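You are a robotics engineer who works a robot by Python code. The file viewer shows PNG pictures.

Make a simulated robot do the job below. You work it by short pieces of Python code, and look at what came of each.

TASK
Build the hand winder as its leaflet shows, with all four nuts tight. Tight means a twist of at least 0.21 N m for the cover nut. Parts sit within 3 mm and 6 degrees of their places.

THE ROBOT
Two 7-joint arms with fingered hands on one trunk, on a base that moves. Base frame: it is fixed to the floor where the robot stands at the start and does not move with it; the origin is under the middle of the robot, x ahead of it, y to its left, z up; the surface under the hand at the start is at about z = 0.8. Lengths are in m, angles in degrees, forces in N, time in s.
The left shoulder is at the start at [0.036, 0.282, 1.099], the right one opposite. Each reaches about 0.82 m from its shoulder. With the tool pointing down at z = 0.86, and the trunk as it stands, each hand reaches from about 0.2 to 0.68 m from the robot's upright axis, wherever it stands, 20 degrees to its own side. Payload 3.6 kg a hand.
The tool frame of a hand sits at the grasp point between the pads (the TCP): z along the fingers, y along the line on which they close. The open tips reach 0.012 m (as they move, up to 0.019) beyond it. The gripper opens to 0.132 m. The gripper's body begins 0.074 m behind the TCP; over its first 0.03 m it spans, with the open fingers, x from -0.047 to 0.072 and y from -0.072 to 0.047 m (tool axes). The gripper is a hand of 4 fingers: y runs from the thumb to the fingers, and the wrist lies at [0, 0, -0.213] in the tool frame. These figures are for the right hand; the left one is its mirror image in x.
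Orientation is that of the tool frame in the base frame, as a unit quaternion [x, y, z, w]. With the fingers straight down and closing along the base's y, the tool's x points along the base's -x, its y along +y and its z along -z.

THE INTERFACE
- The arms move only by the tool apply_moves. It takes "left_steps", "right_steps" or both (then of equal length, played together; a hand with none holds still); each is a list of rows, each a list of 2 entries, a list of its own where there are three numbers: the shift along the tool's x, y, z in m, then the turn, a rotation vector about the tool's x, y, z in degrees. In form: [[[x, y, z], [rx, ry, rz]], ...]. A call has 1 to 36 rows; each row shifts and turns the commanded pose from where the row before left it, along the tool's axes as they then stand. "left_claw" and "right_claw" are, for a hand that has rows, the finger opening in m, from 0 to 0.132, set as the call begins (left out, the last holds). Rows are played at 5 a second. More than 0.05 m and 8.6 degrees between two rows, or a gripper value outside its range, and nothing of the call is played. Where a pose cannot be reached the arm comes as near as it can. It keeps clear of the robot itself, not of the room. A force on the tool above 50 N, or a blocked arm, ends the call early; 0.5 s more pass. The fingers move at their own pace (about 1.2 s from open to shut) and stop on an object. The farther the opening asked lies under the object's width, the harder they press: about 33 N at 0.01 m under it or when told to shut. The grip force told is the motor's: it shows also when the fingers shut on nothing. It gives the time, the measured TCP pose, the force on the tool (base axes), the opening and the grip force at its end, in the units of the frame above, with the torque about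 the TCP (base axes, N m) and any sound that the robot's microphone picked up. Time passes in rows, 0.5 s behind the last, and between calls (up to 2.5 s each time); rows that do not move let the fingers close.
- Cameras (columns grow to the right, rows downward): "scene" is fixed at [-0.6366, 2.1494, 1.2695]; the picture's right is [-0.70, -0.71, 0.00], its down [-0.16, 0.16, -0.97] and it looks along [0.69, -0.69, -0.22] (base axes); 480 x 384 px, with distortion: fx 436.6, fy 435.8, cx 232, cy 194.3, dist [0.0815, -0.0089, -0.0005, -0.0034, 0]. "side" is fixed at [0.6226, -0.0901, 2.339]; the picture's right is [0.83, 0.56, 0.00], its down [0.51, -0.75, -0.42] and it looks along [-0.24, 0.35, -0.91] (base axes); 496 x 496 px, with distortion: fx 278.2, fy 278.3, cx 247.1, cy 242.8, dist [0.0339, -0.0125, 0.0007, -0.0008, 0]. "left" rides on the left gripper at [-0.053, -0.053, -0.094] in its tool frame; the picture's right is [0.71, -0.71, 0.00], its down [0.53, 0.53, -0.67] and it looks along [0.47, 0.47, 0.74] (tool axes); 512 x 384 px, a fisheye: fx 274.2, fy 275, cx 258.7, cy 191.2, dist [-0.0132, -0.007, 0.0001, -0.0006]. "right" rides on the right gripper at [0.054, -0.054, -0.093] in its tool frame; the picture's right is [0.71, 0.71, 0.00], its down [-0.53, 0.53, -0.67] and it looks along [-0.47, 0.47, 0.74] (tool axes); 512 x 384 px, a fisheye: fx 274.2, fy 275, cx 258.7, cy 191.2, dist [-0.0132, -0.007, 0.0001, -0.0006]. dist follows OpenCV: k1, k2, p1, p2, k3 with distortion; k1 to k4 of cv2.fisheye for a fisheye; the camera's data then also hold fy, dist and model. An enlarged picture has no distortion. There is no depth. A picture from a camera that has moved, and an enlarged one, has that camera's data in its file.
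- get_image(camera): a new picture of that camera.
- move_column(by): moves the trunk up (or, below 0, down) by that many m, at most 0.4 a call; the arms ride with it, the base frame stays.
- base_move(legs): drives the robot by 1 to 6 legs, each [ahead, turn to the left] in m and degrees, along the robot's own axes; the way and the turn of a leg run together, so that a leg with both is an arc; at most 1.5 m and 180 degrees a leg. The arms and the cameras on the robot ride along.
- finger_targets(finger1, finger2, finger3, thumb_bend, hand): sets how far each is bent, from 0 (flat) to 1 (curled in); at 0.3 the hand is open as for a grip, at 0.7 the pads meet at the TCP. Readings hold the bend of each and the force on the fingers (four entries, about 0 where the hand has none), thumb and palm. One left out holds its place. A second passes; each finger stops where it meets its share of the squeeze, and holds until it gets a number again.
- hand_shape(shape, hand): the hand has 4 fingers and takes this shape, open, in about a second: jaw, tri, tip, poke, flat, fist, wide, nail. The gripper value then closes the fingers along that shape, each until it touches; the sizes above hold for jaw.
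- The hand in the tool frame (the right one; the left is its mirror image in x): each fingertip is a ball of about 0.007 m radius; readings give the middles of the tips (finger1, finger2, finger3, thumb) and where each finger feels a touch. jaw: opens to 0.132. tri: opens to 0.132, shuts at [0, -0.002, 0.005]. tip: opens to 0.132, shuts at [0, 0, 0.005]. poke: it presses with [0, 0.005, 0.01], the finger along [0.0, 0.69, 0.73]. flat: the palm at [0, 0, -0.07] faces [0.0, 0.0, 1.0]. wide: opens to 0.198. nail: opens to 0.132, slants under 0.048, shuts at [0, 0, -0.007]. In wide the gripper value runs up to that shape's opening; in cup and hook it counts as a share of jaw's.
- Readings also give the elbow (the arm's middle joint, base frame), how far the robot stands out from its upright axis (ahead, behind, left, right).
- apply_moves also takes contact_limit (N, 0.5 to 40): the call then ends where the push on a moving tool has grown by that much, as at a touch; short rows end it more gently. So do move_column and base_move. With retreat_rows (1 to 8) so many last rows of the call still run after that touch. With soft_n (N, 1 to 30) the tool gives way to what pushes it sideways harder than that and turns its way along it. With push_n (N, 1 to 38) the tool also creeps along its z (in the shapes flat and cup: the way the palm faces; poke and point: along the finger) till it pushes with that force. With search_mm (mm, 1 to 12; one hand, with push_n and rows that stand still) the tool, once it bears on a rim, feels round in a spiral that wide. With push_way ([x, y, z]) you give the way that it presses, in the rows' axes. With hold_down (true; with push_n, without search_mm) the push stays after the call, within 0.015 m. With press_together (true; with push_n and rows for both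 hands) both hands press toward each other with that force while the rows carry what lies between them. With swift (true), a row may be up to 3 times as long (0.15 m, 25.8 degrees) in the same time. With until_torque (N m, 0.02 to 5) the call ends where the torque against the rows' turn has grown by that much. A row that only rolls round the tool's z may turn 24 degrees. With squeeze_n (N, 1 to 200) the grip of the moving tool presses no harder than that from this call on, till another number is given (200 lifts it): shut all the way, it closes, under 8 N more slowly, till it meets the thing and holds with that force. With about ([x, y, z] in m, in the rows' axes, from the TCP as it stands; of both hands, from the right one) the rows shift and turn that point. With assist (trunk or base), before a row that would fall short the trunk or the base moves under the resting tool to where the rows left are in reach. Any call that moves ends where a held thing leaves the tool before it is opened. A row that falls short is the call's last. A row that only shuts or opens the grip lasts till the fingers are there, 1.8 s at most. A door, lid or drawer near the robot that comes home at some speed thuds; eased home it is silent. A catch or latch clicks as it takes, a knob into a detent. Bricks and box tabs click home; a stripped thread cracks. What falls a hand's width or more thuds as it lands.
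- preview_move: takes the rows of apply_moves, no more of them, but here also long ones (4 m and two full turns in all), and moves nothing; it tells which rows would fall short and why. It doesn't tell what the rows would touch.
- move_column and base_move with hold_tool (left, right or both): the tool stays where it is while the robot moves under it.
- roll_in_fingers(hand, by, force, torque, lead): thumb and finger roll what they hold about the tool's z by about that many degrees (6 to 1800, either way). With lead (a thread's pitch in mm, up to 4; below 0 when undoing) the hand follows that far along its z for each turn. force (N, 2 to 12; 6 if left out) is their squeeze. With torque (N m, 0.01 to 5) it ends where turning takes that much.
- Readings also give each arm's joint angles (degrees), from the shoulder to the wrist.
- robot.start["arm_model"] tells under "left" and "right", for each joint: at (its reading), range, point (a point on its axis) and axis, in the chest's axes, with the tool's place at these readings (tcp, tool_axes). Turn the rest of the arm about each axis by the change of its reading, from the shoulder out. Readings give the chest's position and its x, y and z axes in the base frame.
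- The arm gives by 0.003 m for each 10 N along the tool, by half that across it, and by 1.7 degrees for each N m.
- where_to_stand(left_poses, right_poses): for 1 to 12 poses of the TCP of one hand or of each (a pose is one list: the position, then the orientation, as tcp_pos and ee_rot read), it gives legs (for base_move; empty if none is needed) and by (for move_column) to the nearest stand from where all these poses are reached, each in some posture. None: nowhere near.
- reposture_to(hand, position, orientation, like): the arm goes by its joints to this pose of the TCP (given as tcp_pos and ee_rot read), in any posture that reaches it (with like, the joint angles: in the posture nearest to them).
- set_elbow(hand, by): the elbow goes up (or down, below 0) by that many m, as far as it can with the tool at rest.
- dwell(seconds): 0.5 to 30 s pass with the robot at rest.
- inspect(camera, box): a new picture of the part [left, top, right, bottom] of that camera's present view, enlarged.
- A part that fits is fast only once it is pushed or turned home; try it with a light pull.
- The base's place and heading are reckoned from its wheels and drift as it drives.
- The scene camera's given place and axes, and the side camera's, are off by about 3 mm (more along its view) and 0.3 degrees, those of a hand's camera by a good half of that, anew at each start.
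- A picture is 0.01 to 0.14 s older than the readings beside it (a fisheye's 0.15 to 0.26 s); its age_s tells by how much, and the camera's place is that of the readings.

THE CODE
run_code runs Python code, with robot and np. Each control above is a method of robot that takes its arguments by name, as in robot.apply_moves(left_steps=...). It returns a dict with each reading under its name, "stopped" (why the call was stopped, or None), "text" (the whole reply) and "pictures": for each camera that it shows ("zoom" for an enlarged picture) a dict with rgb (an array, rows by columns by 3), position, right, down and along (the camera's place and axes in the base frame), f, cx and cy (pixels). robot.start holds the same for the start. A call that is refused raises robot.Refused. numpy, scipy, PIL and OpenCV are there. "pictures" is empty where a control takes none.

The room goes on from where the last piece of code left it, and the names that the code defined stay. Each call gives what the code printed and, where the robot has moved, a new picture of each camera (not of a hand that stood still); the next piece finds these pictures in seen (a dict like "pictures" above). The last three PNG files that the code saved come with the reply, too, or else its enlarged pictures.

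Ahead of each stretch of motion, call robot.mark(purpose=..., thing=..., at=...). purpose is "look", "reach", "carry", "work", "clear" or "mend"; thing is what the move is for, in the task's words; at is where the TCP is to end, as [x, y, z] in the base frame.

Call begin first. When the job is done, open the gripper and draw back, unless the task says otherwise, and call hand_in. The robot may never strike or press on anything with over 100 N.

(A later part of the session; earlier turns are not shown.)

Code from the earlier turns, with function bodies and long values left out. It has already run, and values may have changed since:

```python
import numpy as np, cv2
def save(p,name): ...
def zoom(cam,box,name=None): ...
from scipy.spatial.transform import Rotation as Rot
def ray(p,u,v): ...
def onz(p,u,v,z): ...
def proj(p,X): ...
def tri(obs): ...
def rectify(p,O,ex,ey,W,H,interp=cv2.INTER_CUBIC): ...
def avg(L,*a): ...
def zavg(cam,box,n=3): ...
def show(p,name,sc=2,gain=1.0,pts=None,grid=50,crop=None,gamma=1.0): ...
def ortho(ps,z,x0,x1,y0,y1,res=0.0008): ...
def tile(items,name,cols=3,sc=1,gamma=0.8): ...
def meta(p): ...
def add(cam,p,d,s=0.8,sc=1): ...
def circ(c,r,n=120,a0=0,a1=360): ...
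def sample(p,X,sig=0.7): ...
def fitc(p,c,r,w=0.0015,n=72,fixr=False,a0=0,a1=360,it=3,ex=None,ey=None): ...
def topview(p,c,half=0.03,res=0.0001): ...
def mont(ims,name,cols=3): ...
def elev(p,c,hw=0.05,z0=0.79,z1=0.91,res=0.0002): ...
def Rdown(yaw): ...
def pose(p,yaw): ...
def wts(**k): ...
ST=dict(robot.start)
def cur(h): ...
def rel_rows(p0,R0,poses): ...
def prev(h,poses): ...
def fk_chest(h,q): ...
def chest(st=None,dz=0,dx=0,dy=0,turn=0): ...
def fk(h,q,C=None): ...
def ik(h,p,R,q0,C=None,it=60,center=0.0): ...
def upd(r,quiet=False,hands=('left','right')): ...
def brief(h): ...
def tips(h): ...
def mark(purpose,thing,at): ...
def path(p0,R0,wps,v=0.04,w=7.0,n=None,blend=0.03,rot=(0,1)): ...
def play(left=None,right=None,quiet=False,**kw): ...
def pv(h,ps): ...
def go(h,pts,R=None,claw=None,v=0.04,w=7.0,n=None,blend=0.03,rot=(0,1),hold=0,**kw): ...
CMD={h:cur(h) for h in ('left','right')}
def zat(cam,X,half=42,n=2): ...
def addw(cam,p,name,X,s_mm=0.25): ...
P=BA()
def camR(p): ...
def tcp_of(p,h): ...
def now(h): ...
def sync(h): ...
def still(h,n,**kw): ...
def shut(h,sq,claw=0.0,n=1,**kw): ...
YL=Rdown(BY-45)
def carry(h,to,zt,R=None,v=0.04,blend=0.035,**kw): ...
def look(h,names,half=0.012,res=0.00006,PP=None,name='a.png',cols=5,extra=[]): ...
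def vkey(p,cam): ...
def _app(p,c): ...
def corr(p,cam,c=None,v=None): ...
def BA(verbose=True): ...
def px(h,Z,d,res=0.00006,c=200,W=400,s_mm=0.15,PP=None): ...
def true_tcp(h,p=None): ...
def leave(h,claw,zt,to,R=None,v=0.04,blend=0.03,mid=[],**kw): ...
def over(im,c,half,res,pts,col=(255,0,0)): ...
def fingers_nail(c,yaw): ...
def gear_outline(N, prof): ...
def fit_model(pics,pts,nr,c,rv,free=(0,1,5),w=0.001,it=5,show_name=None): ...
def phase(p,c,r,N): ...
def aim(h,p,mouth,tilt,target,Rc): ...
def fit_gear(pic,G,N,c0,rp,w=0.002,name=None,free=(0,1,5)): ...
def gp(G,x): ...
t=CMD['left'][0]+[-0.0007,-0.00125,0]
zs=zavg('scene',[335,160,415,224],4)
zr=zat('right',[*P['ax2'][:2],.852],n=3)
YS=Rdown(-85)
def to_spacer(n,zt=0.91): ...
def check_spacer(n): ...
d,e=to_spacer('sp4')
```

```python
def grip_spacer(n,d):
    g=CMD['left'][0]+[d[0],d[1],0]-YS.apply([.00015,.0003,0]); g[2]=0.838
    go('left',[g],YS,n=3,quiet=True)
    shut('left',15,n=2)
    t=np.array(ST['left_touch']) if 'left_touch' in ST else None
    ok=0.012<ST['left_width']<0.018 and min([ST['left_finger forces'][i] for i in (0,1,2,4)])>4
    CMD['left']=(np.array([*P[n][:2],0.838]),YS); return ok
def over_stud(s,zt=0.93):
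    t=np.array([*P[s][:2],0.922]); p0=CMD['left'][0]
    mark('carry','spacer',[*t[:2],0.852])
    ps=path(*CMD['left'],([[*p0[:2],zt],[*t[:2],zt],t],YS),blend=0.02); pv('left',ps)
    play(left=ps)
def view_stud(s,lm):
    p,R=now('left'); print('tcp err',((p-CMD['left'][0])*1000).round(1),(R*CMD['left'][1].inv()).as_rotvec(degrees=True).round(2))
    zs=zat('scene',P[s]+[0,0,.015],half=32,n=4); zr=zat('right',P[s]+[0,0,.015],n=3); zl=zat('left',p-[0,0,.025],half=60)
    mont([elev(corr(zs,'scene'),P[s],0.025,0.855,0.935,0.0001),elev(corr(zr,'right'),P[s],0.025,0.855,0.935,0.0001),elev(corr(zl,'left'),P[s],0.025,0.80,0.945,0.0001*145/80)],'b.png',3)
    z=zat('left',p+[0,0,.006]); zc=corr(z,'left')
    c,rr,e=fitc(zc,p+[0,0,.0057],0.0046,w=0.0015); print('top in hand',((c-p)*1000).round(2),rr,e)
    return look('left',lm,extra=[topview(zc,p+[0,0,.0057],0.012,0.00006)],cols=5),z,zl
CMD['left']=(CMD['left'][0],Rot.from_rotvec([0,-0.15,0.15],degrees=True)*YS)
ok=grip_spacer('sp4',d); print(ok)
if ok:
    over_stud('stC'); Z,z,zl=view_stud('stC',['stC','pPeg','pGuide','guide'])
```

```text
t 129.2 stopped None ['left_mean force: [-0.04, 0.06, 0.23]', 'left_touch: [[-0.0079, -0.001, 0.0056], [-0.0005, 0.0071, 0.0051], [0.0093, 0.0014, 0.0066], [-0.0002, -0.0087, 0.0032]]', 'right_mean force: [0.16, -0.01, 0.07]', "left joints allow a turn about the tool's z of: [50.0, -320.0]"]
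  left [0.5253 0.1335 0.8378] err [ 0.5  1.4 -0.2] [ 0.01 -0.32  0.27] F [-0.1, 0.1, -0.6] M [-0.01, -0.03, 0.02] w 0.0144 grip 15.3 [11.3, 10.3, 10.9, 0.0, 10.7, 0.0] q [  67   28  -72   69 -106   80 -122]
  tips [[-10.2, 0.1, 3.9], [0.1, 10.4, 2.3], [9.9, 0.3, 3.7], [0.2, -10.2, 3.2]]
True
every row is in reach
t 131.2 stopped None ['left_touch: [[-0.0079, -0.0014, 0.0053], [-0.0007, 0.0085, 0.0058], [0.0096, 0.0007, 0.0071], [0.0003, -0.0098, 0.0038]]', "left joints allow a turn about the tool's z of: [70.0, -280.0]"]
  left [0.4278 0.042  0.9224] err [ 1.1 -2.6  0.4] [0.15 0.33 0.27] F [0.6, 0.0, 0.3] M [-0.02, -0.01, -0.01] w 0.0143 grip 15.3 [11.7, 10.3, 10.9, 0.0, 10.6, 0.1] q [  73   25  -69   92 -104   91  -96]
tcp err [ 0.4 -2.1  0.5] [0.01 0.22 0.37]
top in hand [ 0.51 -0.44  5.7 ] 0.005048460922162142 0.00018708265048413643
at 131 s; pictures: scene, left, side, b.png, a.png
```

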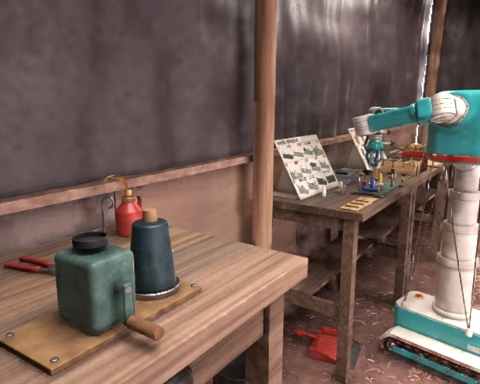

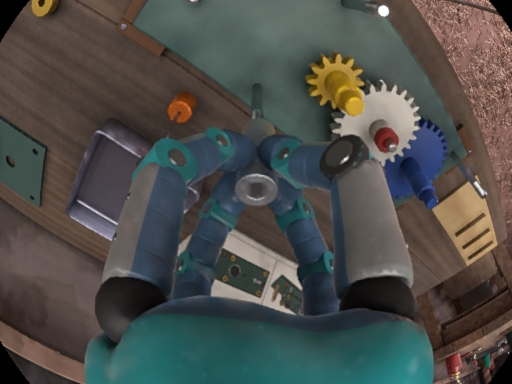

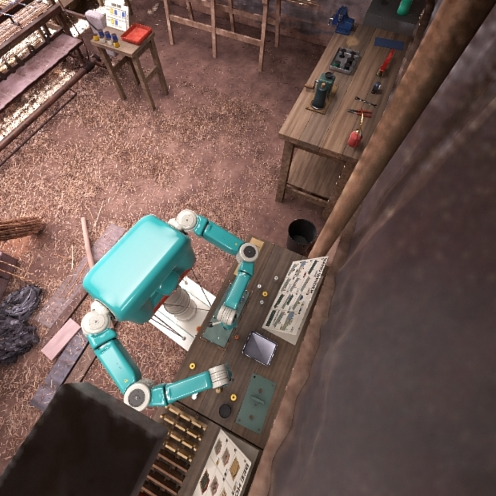

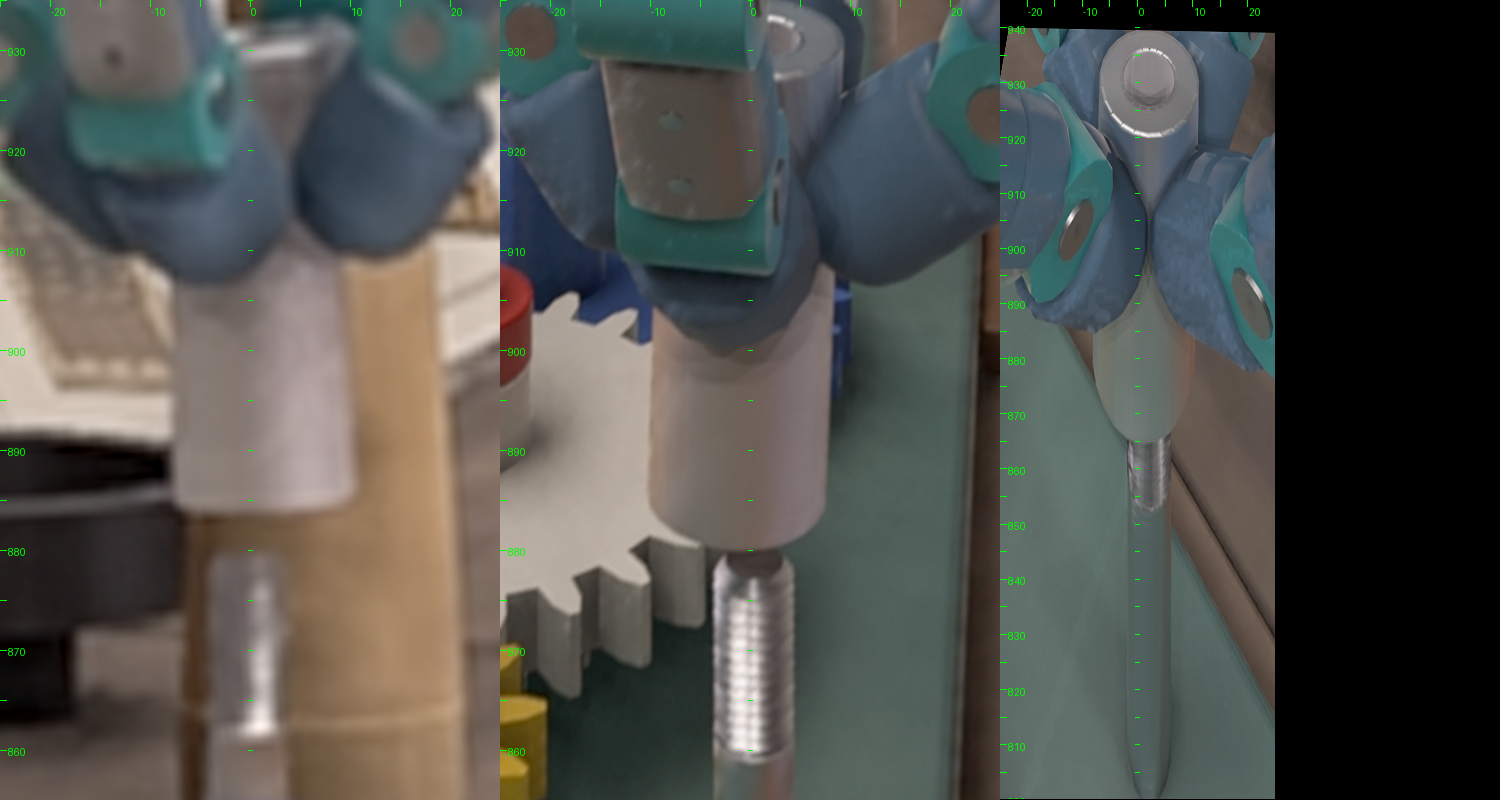

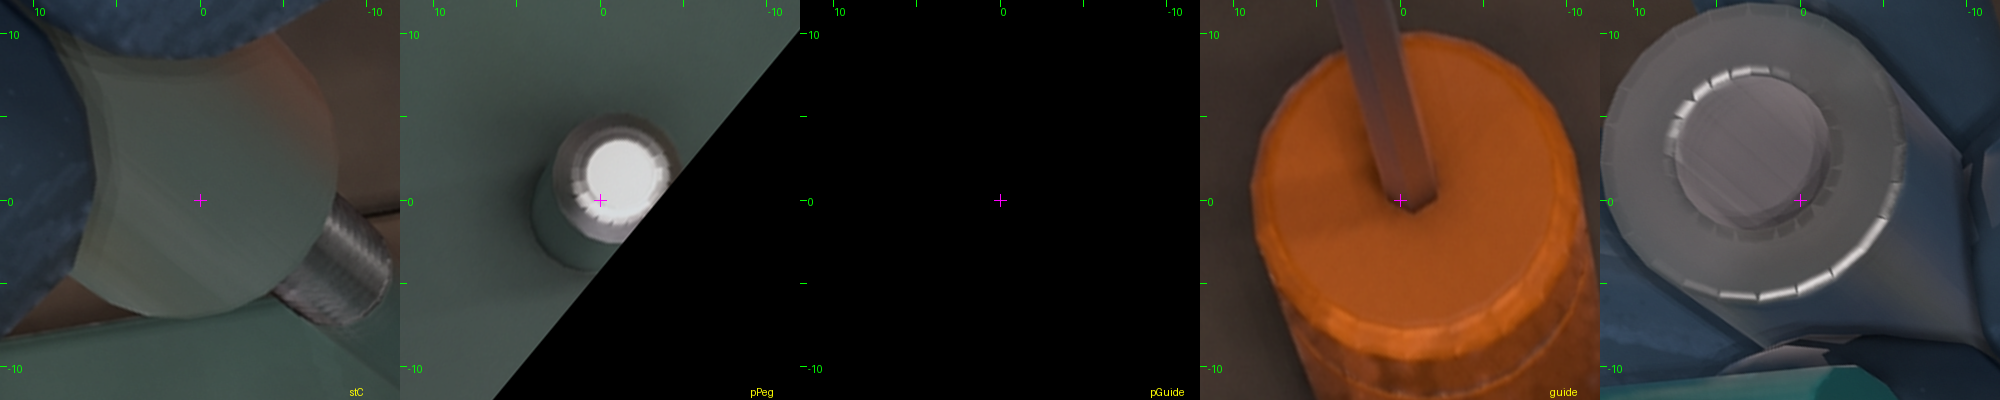

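```python
def evec(cam,X):
    p=robot.get_image(camera=cam)['pictures'][cam]; d=np.array(X)-corr(p,cam)['position']; d=d[:2]/np.linalg.norm(d[:2]); return np.array([d[1],-d[0]])
def solve2(X,m):
    A=np.array([evec(c,X) for c in m]); b=np.array(list(m.values())); o=np.linalg.lstsq(A,b,rcond=None)[0]; print('offset',o.round(2),'res',(A@o-b).round(2)); return o*1e-3
def seat(h,o,lean,L,drop,gap,cl=4,Rc=None,step=0.005):
    """o: mouth minus pin (xy); lean: top minus mouth (xy) per unit length; L: mouth below the TCP"""
    p,R=CMD[h]; mouth=p-[0,0,L]; tilt=[-lean[1],lean[0],0]
    t,Rt=aim(h,p,mouth,tilt,mouth-[o[0],o[1],max(gap-0.002,0)],R)
    n=int(np.ceil(drop/step))
    ps=[(t,Rt)]+[(t-[0,0,d],Rt) for d in np.linspace(0,drop,n+1)[1:]]
    return play(**{h:ps},contact_limit=cl)
o=solve2(P['stC'],dict(scene=1.55,right=-1.65,left=-0.85)); ln=solve2(P['stC'],dict(right=1.7,left=0.9))/0.044
r=seat('left',o,ln,0.037,0.071,0.0063)
```

```text
offset [-1.52 -0.52] res [ 0.04  0.05 -0.01]
offset [1.61 0.57] res [0. 0.]
t 135.2 stopped stopped in row 16 (left hand): the force on the tool changed by as much as was asked; the commanded pose now lies on the row's line, as far along as the tool got ['left_touch: [[-0.0078, -0.0014, 0.0061], [-0.0015, 0.0083, 0.0049], [0.0093, 0.0008, 0.0079], [-0.0003, -0.0086, 0.0033]]', "left joints allow a turn about the tool's z of: [80.0, -300.0]", "stopped in row 16 (left hand): the force on the tool changed by as much as was asked; the commanded pose now lies on the row's line, as far along as the tool got"]
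  left [0.4265 0.0433 0.8492] err [0. 0. 0.] [ 0.   -0.15  0.35] F [-0.4, 0.2, 2.0] M [0.0, -0.02, 0.0] w 0.0143 grip 15.6 [12.9, 10.4, 11.8, 0.0, 10.9, 0.0] q [  67   23  -75   89 -113   85  -96]
at 135 s; pictures: scene, left, side
```

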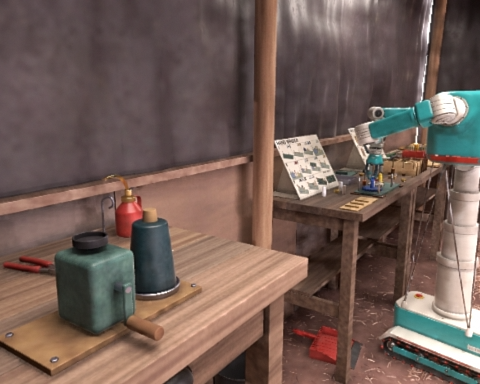

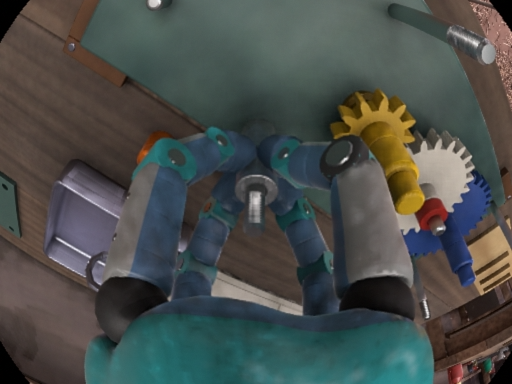

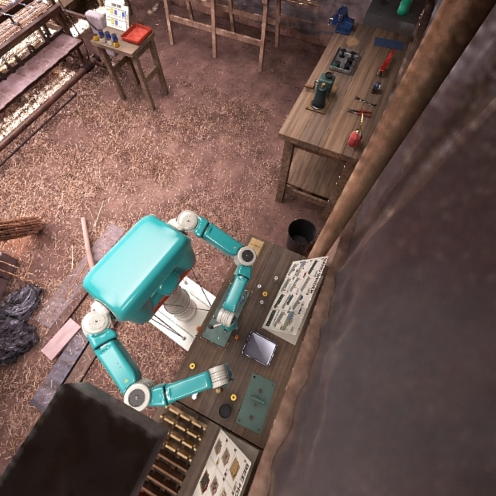

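```python
def release(h,thing,claw=0.032,up=0.91):
    a=cur(h)[0]; b=now(h)[0]; CMD[h]=((a+b)/2,CMD[h][1])
    mark('clear',thing,[*a[:2],up]); still(h,1,quiet=True,**{h+'_claw':claw})
release('left','spacer')
d,e=to_spacer('sp3')
if e<1e-4 and np.hypot(*d[:2])<0.004:
    ok=grip_spacer('sp3',d); print(ok)
    if ok:
        over_stud('stD'); Z,z,zl=view_stud('stD',['stD','pPeg','pGuide','stC'])
```

```text
every row is in reach
t 138.7 stopped None ["left joints allow a turn about the tool's z of: [50.0, -320.0]"]
  left [0.4974 0.2375 0.8668] err [0.8 1.4 0.8] [-0.25  0.07 -0.06] F [0.6, 0.5, -0.2] M [-0.03, 0.01, 0.04] w 0.0315 grip 0.1 [0.1, 0.1, 0.0, 0.0, 0.1, 0.0] q [  63   48  -69   87 -103   80 -123]
tcp err [-0.7  1.7 -0.9] [-0.16 -0.21  0.1 ] spacer-tcp [ -0.59  -2.   -20.99] [ -0.57  -1.98 -20.99] 0.004473083027632347 0.00857625630218732 3.835118155643661e-05 3.063121731618854e-05
t 141.2 stopped None ['left_mean force: [0.06, 0.07, 0.21]', 'left_touch: [[-0.0068, -0.0001, 0.0045], [-0.0008, 0.0103, 0.004], [0.0102, -0.0003, 0.0043], [-0.0001, -0.0062, 0.005]]', 'right_mean force: [-0.08, 0.08, -0.16]', "left joints allow a turn about the tool's z of: [50.0, -330.0]"]
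  left [0.4966 0.2348 0.8381] err [0.9 0.9 0.1] [-0.24 -0.09 -0.06] F [0.5, 0.7, -0.2] M [0.02, -0.03, -0.02] w 0.0132 grip 14.7 [13.4, 13.4, 12.8, 0.0, 13.9, 0.1] q [  61   45  -71   85 -105   78 -124]
  tips [[-11.2, -0.4, 4.9], [0.2, 13.8, 4.2], [12.9, 0.0, 4.1], [0.1, -10.2, 4.8]]
True
every row is in reach
t 144.1 stopped None ['left_touch: [[-0.0072, -0.0004, 0.0052], [-0.0003, 0.0102, 0.0044], [0.0089, 0.0002, 0.0036], [-0.0002, -0.0074, 0.0051]]', "left joints allow a turn about the tool's z of: [90.0, -260.0]"]
  left [0.3326 0.0269 0.9229] err [ 0.5 -2.4  0.9] [-0.24 -0.09 -0.06] F [0.1, 0.4, -0.9] M [-0.01, 0.02, 0.01] w 0.0132 grip 14.9 [13.2, 13.3, 12.6, 0.1, 13.7, 0.0] q [  71   24  -72  111 -106   94  -78]
tcp err [ 1.3 -2.5  0.6] [-0.09 -0.16 -0.01]
top in hand [ 0.1  -0.75  5.7 ] 0.004821054875245947 0.00025403008508885407
at 144 s; pictures: scene, left, side, b.png, a.png
```

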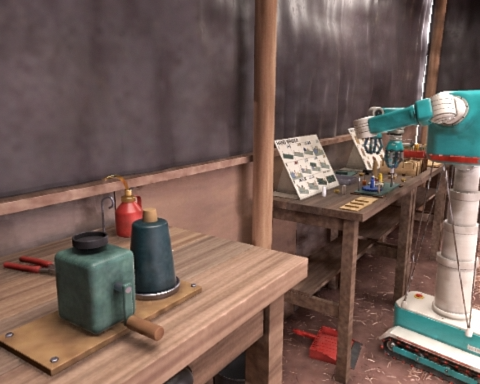

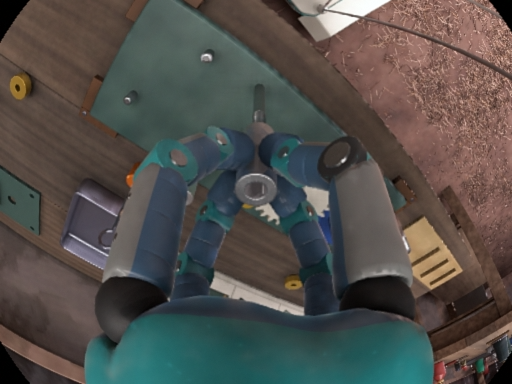

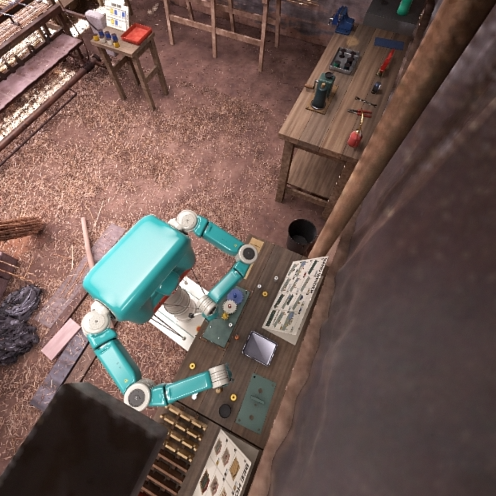

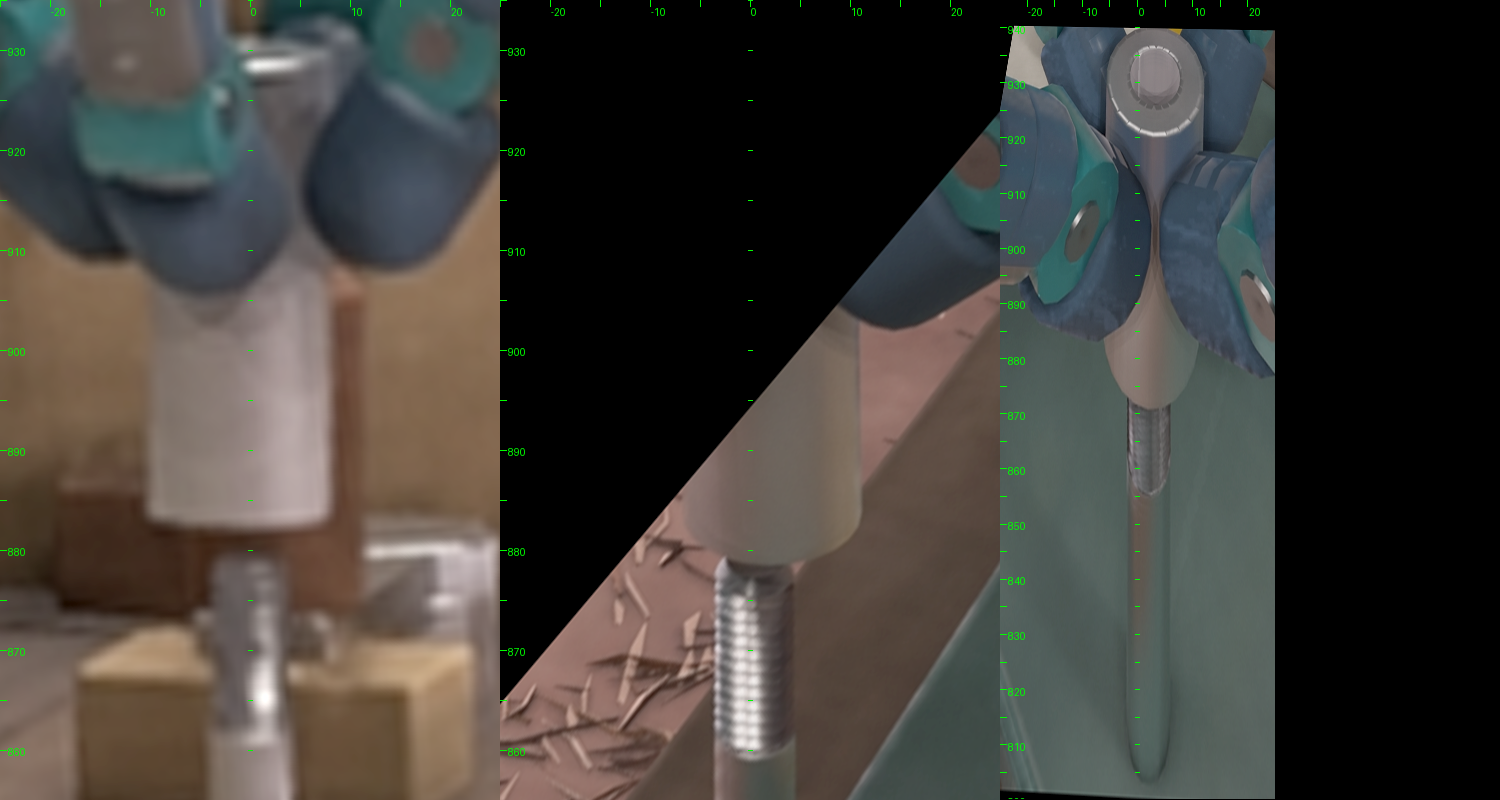

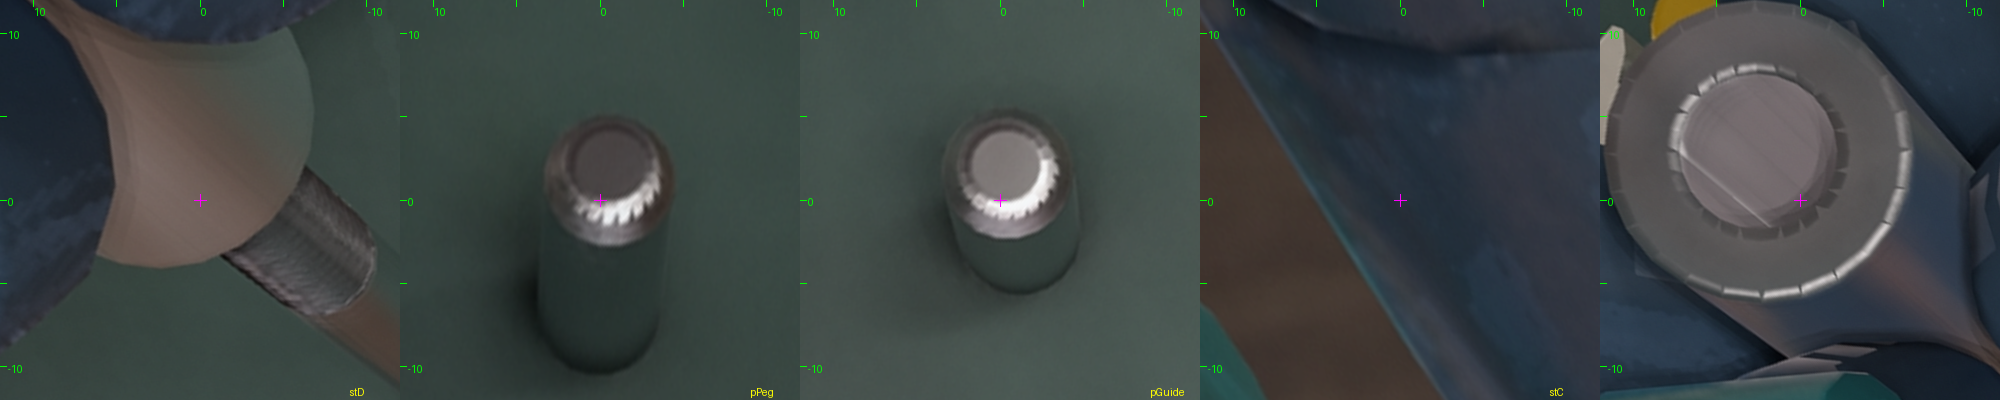

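```python
o=solve2(P['stD'],dict(scene=-1.1,right=1.9,left=0.5)); ln=solve2(P['stD'],dict(scene=0.5,right=-0.5,left=0.5))/0.044
r=seat('left',o,ln,0.038,0.071,0.005)
if r['stopped'] and cur('left')[0][2]<0.8535:
    release('left','spacer')
    d,e=to_spacer('sp2')
    if e<1e-4 and np.hypot(*d[:2])<0.004:
        ok=grip_spacer('sp2',d); print(ok)
        if ok:
            over_stud('stA'); Z,z,zl=view_stud('stA',['stA','stB','sp1','nut1'])
```

```text
offset [1.25 0.87] res [-0.4  -0.38 -0.07]
offset [-0.08 -0.88] res [-0.06 -0.06 -0.01]
t 148.1 stopped stopped in row 16 (left hand): the force on the tool changed by as much as was asked; the commanded pose now lies on the row's line, as far along as the tool got ['left_touch: [[-0.0076, 0.0003, 0.0053], [0.0003, 0.0101, 0.0041], [0.0081, 0.0002, 0.0039], [0.0001, -0.0068, 0.0052]]', "left joints allow a turn about the tool's z of: [100.0, -270.0]", "stopped in row 16 (left hand): the force on the tool changed by as much as was asked; the commanded pose now lies on the row's line, as far along as the tool got"]
  left [0.3309 0.0274 0.8513] err [0. 0. 0.] [-0.16  0.16 -0.06] F [0.8, -2.0, 1.2] M [-0.02, 0.01, -0.02] w 0.0131 grip 15.0 [13.6, 13.7, 12.8, 0.0, 13.5, 0.0] q [  65   23  -78  106 -114   87  -81]
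every row is in reach
t 152.5 stopped None ["left joints allow a turn about the tool's z of: [50.0, -310.0]"]
  left [0.4359 0.303  0.8637] err [-1.1  0.7 -2.3] [0.08 0.08 0.11] F [0.2, -1.2, -0.3] M [0.05, -0.01, -0.02] w 0.0324 grip 0.0 [0.1, 0.1, 0.1, 0.0, 0.0, 0.0] q [  57   62  -69  104 -103   77 -122]
tcp err [-0.6  1.3 -1.5] [ 0.19  0.17 -0.03] spacer-tcp [  1.58  -0.56 -20.42] [  1.52  -0.41 -20.42] 0.004700568660441132 0.00887979851228082 5.6847955714475244e-05 3.8728616472643156e-05
t 155.1 stopped None ['left_mean force: [-0.14, -0.18, 0.1]', 'left_touch: [[-0.0095, 0.0012, 0.0045], [0.0012, 0.0096, 0.0042], [0.0088, -0.0015, 0.0046], [-0.001, -0.0071, 0.0042]]', 'right_mean force: [-0.06, -0.21, -0.09]', "left joints allow a turn about the tool's z of: [50.0, -320.0]"]
  left [0.4372 0.3019 0.8358] err [-1.1  0.3 -2.2] [0.24 0.09 0.11] F [0.5, 0.0, 0.7] M [0.01, 0.0, -0.01] w 0.0142 grip 15.1 [13.5, 12.6, 13.7, 0.0, 12.4, 0.1] q [  55   60  -71  101 -106   75 -122]
  tips [[-11.6, -0.1, 5.6], [0.3, 13.7, 3.8], [12.4, 0.1, 5.0], [0.2, -10.4, 3.8]]
True
every row is in reach
t 156.7 stopped None ['left_touch: [[-0.0091, 0.0011, 0.0052], [0.0008, 0.0094, 0.0043], [0.0086, -0.0015, 0.0058], [-0.0011, -0.0072, 0.004]]', "left joints allow a turn about the tool's z of: [60.0, -290.0]"]
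  left [0.3969 0.2361 0.9209] err [ 0.8  1.  -1.1] [0.24 0.09 0.11] F [0.3, -0.4, -0.6] M [0.01, 0.0, 0.01] w 0.0142 grip 15.0 [13.4, 12.4, 13.3, 0.1, 12.4, 0.0] q [  63   59  -68  116 -101   86 -106]
tcp err [ 0.3  0.5 -1.9] [0.22 0.16 0.13]
top in hand [0.59 0.35 5.7 ] 0.0038453883544301323 0.00021108004733371246
at 157 s; pictures: scene, left, side, b.png, a.png
```

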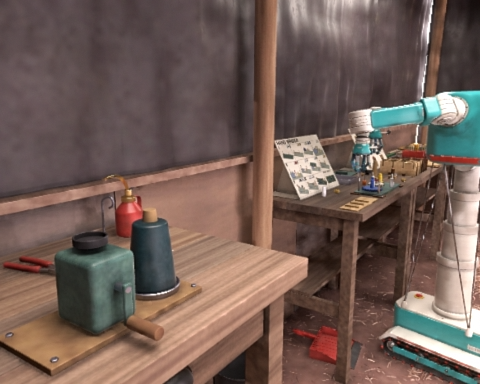

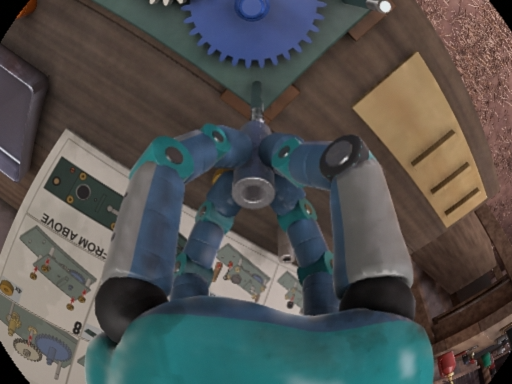

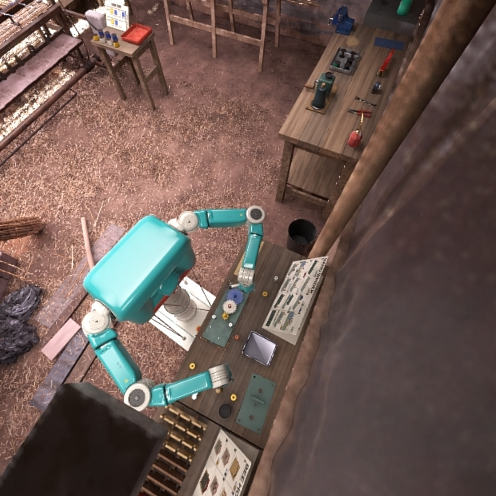

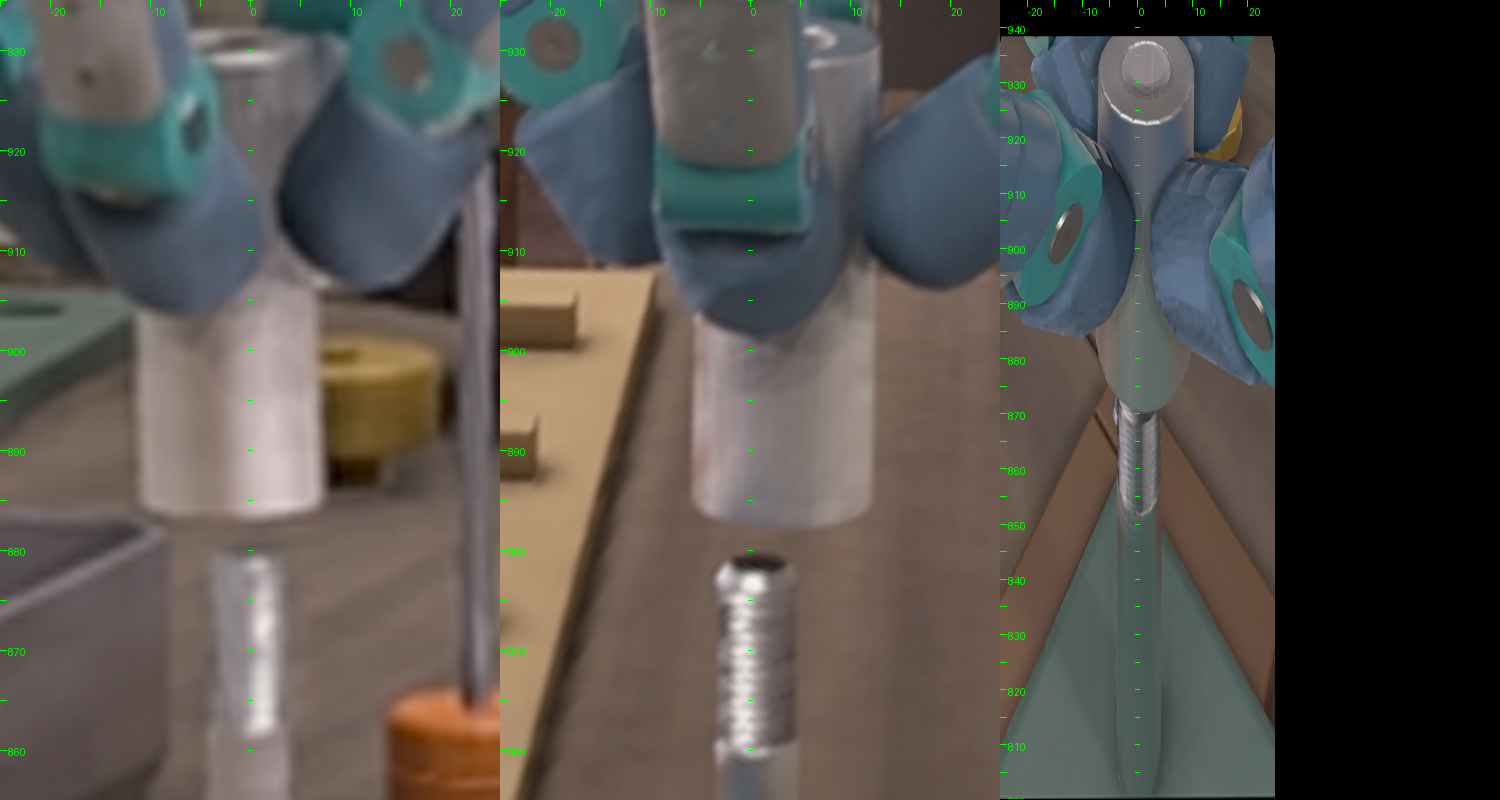

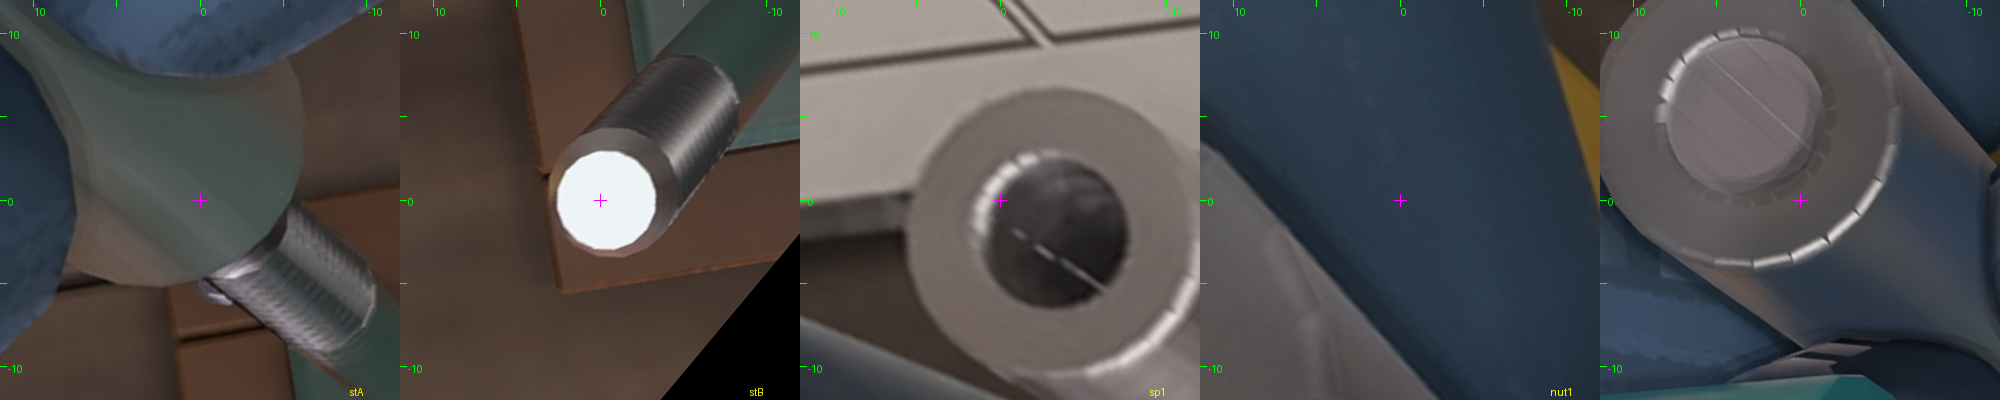

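```python
o=solve2(P['stA'],dict(scene=-1.75,right=2.6,left=0.7)); ln=solve2(P['stA'],dict(scene=-0.9,right=0.9,left=0.55))/0.044
r=seat('left',o,ln,0.036,0.071,0.006)
if r['stopped'] and cur('left')[0][2]<0.8525:
    release('left','spacer')
    d,e=to_spacer('sp1')
    if e<1e-4 and np.hypot(*d[:2])<0.004:
        ok=grip_spacer('sp1',d); print(ok)
        if ok:
            over_stud('stB'); Z,z,zl=view_stud('stB',['stB','stA','ax2','blueT'])
```

```text
offset [1.94 0.99] res [-0.42 -0.49  0.14]
offset [0.89 0.21] res [ 0.01  0.02 -0.  ]
t 160.3 stopped None ['left_touch: [[-0.0092, 0.0008, 0.0041], [0.0011, 0.01, 0.0044], [0.0075, -0.0011, 0.0055], [-0.0006, -0.0068, 0.0041]]', "left joints allow a turn about the tool's z of: [70.0, -300.0]"]
  left [0.3952 0.2336 0.848 ] err [ 1.8 -0.3  1. ] [ 0.01  0.12 -0.06] F [0.3, 0.5, 4.2] M [-0.02, -0.02, -0.01] w 0.0143 grip 15.1 [13.5, 13.1, 13.9, 0.0, 12.9, 0.1] q [  57   56  -72  113 -111   79 -106]
at 160 s; pictures: scene, left, side
```

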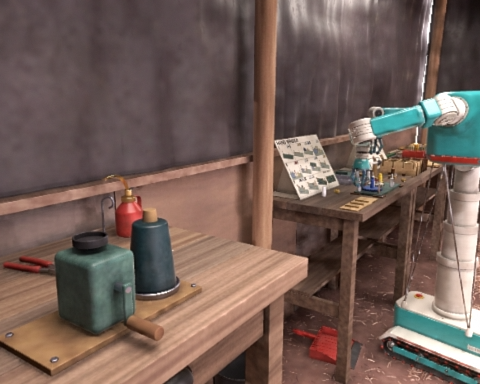

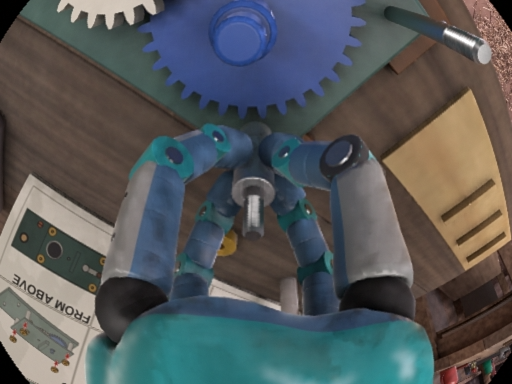

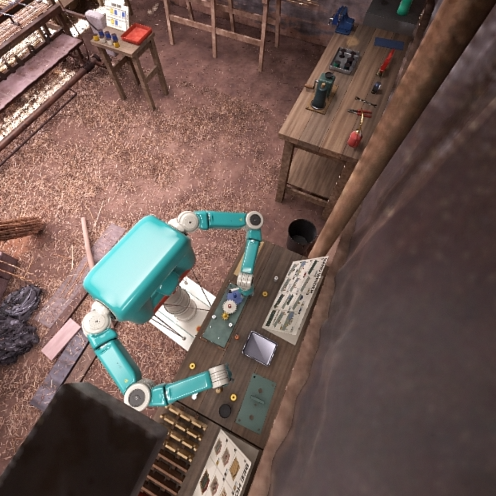

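```python
release('left','spacer')
d,e=to_spacer('sp1')
if e<1e-4 and np.hypot(*d[:2])<0.004:
    ok=grip_spacer('sp1',d); print(ok)
    if ok:
        over_stud('stB'); Z,z,zl=view_stud('stB',['stB','stA','ax2','blueT'])
```

```text
every row is in reach
t 164.0 stopped None ["left joints allow a turn about the tool's z of: [30.0, -320.0]"]
  left [0.4879 0.3972 0.8652] err [-0.9  1.1 -0.8] [-0.08 -0.08 -0.06] F [0.2, 0.2, -0.2] M [-0.01, 0.0, -0.02] w 0.0317 grip 0.1 [0.0, 0.0, 0.0, 0.0, 0.0, 0.0] q [  56   65  -67   86  -97   75 -143]
tcp err [-0.2 -0.4 -0.8] [ 0.   -0.16 -0.07] spacer-tcp [  1.53  -1.58 -21.09] [  1.56  -1.52 -21.09] 0.004603155682871821 0.008829949000935184 4.0970552728228376e-05 3.27840946304181e-05
t 166.6 stopped None ['left_mean force: [0.23, 0.21, 0.07]', 'left_touch: [[-0.0087, -0.0003, 0.0044], [-0.0005, 0.0081, 0.0037], [0.0079, 0.0004, 0.0051], [-0.0005, -0.0093, 0.0035]]', 'right_mean force: [0.28, 0.03, -0.04]', "left joints allow a turn about the tool's z of: [20.0, -320.0]"]
  left [0.488  0.3937 0.8374] err [-2.  -0.7 -0.6] [-0.08 -0.08 -0.06] F [0.4, -0.2, -0.7] M [-0.01, -0.01, 0.0] w 0.0146 grip 14.5 [12.5, 12.6, 13.2, 0.0, 12.3, 0.1] q [  55   63  -68   83  -99   72 -144]
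  tips [[-12.6, 0.4, 4.3], [0.8, 12.1, 3.8], [12.3, 0.3, 5.2], [0.0, -12.6, 3.9]]
True
every row is in reach
t 169.3 stopped None ['left_touch: [[-0.0088, -0.0003, 0.0041], [0.0, 0.0077, 0.0037], [0.0076, 0.0003, 0.0054], [-0.0004, -0.0078, 0.0032]]', "left joints allow a turn about the tool's z of: [80.0, -270.0]"]
  left [0.3008 0.2176 0.9216] err [-0.9 -1.8 -0.4] [ 0.01 -0.16 -0.06] F [-0.1, 0.0, -1.0] M [-0.01, 0.0, -0.01] w 0.0146 grip 14.9 [12.4, 12.4, 12.7, 0.1, 12.0, 0.1] q [  59   61  -68  137 -106   88  -89]
tcp err [-0.1 -2.1 -0.7] [ 0.02 -0.21 -0.01]
top in hand [-0.35 -0.88  5.7 ] 0.00508958457565664 0.00016815631320028123
at 169 s; pictures: scene, left, side, b.png, a.png
```

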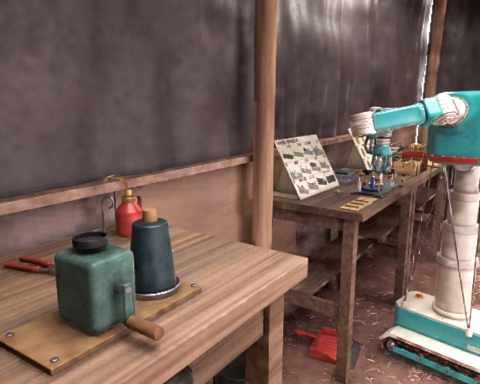

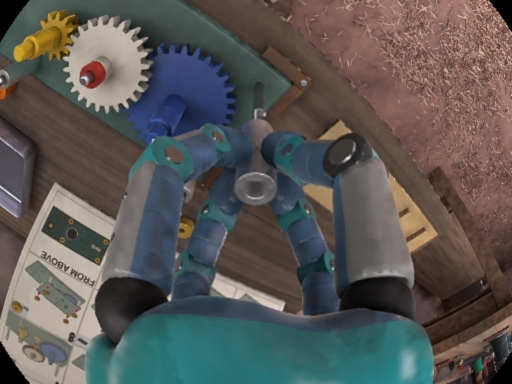

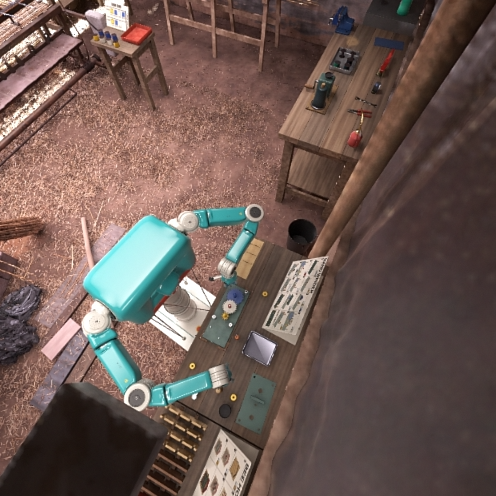

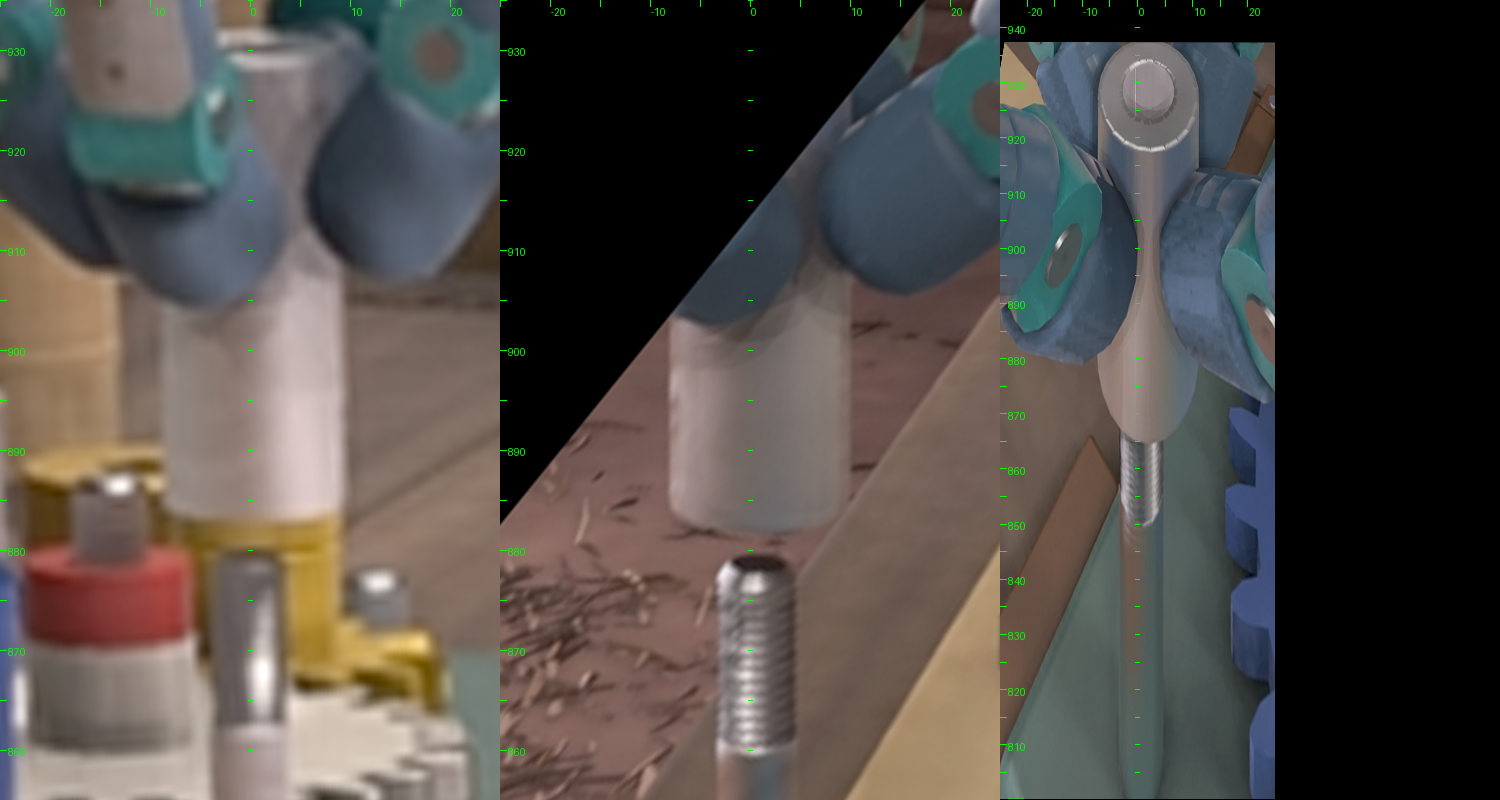

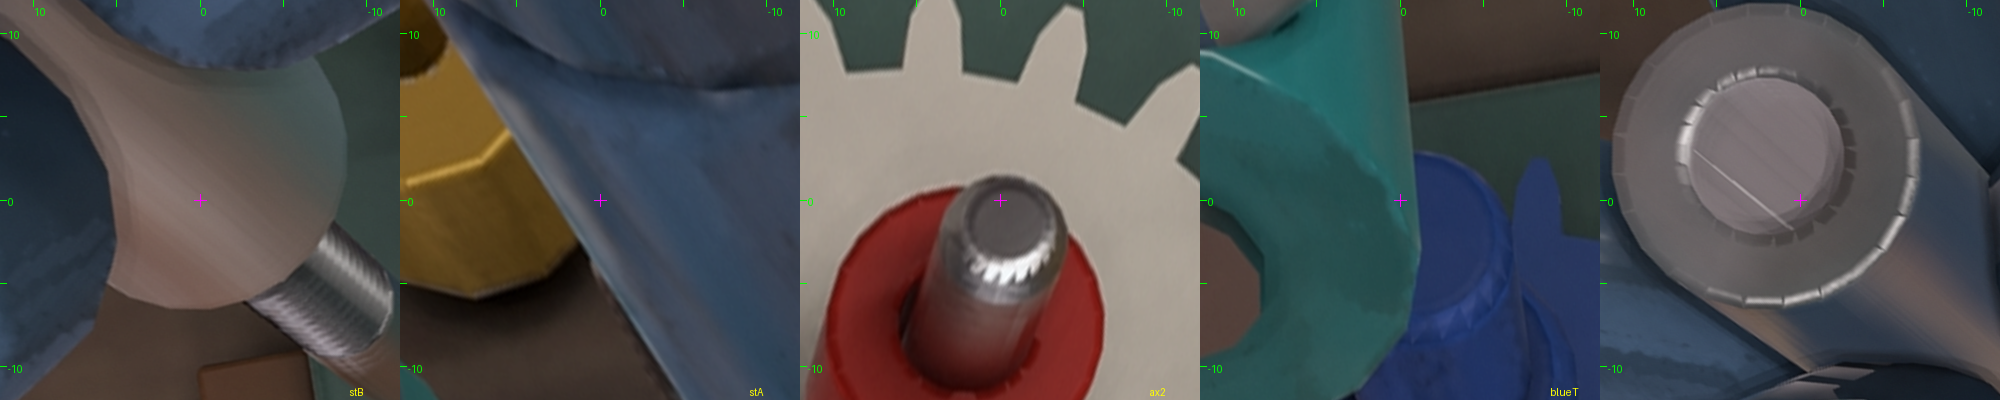

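```python
o=solve2(P['stB'],dict(scene=0.45,right=0.2,left=1.0))
r=seat('left',o,np.zeros(2),0.037,0.072,0.0058)
def chest_turn(th,dz=0):
    c,Rc=chest(); Rz=Rot.from_euler('z',th,degrees=True).as_matrix(); b=np.array([-.003,0,0]); return b+Rz@(c-b)+[0,0,dz],Rz@Rc
RP=dict(cover=[.727,-.158,.82],coverh=[.727,-.158,.95],cov=[.365,.14,.875],covh=[.365,.14,.93],nut3=[.627,-.214,.814],nut4=[.379,-.218,.814],nut4h=[.379,-.218,.93],drum=[.626,-.28,.82],crank=[.47,-.30,.83],stA=[.397,.234,.88],stB=[.302,.219,.88],stD=[.333,.029,.88],crankP=[.356,.182,.90],pegh=[.4125,-.04,.95],guideP=[.342,-.017,.9])
LP=dict(nut1=[.484,.291,.814],stA=[.397,.234,.88],stB=[.302,.219,.88],park=[.28,.42,.93])
for th in (25,30,35):
  for dz in (0,-0.05):
    C=chest_turn(th,dz); print('turn',th,'dz',dz)
    for h,D,seed in (('right',RP,[70,30,-70,80,75,-80,0]),('left',LP,[60,50,-70,100,-108,78,-60])):
        o=[]
        for n,p in D.items():
            q,e,m=ik(h,p,Rdown(11),seed,C,center=1); o.append('%s %s'%(n,round(m) if e<1e-3 else 'X%.0f'%(e*1000)))
        print('  ',h,', '.join(o))
print(wts(right_poses=[pose(RP[k],11) for k in ('cover','coverh','cov','covh','nut3','nut4','drum','crank','stA','stD','crankP','pegh')]))
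```

```text
offset [ 0.38 -1.12] res [-0.3  -0.31  0.01]
t 173.2 stopped stopped in row 16 (left hand): the force on the tool changed by as much as was asked; the commanded pose now lies on the row's line, as far along as the tool got ['left_touch: [[-0.0086, 0.0001, 0.0044], [0.0006, 0.0082, 0.0042], [0.0081, -0.0003, 0.0044], [-0.0002, -0.0082, 0.0039]]', "left joints allow a turn about the tool's z of: [90.0, -280.0]", "stopped in row 16 (left hand): the force on the tool changed by as much as was asked; the commanded pose now lies on the row's line, as far along as the tool got"]
  left [0.3025 0.218  0.8499] err [0. 0. 0.] [-0.08 -0.08 -0.06] F [-0.4, -0.6, 1.4] M [0.0, -0.03, -0.02] w 0.0149 grip 14.8 [13.7, 13.3, 13.5, 0.0, 13.2, 0.0] q [  52   58  -74  131 -118   83  -91]
turn 25 dz 0
   right cover 12, coverh 33, cov 42, covh 41, nut3 49, nut4 10, nut4h X9, drum 51, crank 27, stA 32, stB 31, stD 21, crankP 41, pegh 18, guideP 13
   left nut1 29, stA 41, stB 37, park 34
turn 25 dz -0.05
   right cover 33, coverh 30, cov 41, covh 40, nut3 45, nut4 4, nut4h X21, drum 47, crank 22, stA 35, stB 34, stD 18, crankP 40, pegh 17, guideP 10
   left nut1 35, stA 39, stB 33, park 33
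turn 30 dz 0
   right cover 39, coverh 35, cov 42, covh 39, nut3 53, nut4 7, nut4h X42, drum 55, crank 23, stA 39, stB 37, stD 16, crankP 41, pegh 12, guideP 8
   left nut1 X15, stA 40, stB 42, park 39
turn 30 dz -0.05
   right cover 41, coverh 31, cov 39, covh 37, nut3 48, nut4 0, nut4h X56, drum 51, crank 19, stA 39, stB 40, stD 13, crankP 40, pegh 11, guideP 5
   left nut1 16, stA 39, stB 39, park 37
turn 35 dz 0
   right cover 47, coverh 36, cov 36, covh 33, nut3 55, nut4 4, nut4h X80, drum 56, crank 20, stA 41, stB 42, stD 11, crankP 41, pegh 7, guideP 3
   left nut1 X38, stA 33, stB 42, park 39
turn 35 dz -0.05
   right cover 43, coverh 32, cov 33, covh 31, nut3 50, nut4 X25, nut4h X101, drum 51, crank 16, stA 39, stB 41, stD 8, crankP 40, pegh 6, guideP 0
   left nut1 X23, stA 36, stB 41, park 38
legs: [[0.15, 0.0], [0.0, 30.0]]
by: 0.1
at 173 s; pictures: scene, left, side
```

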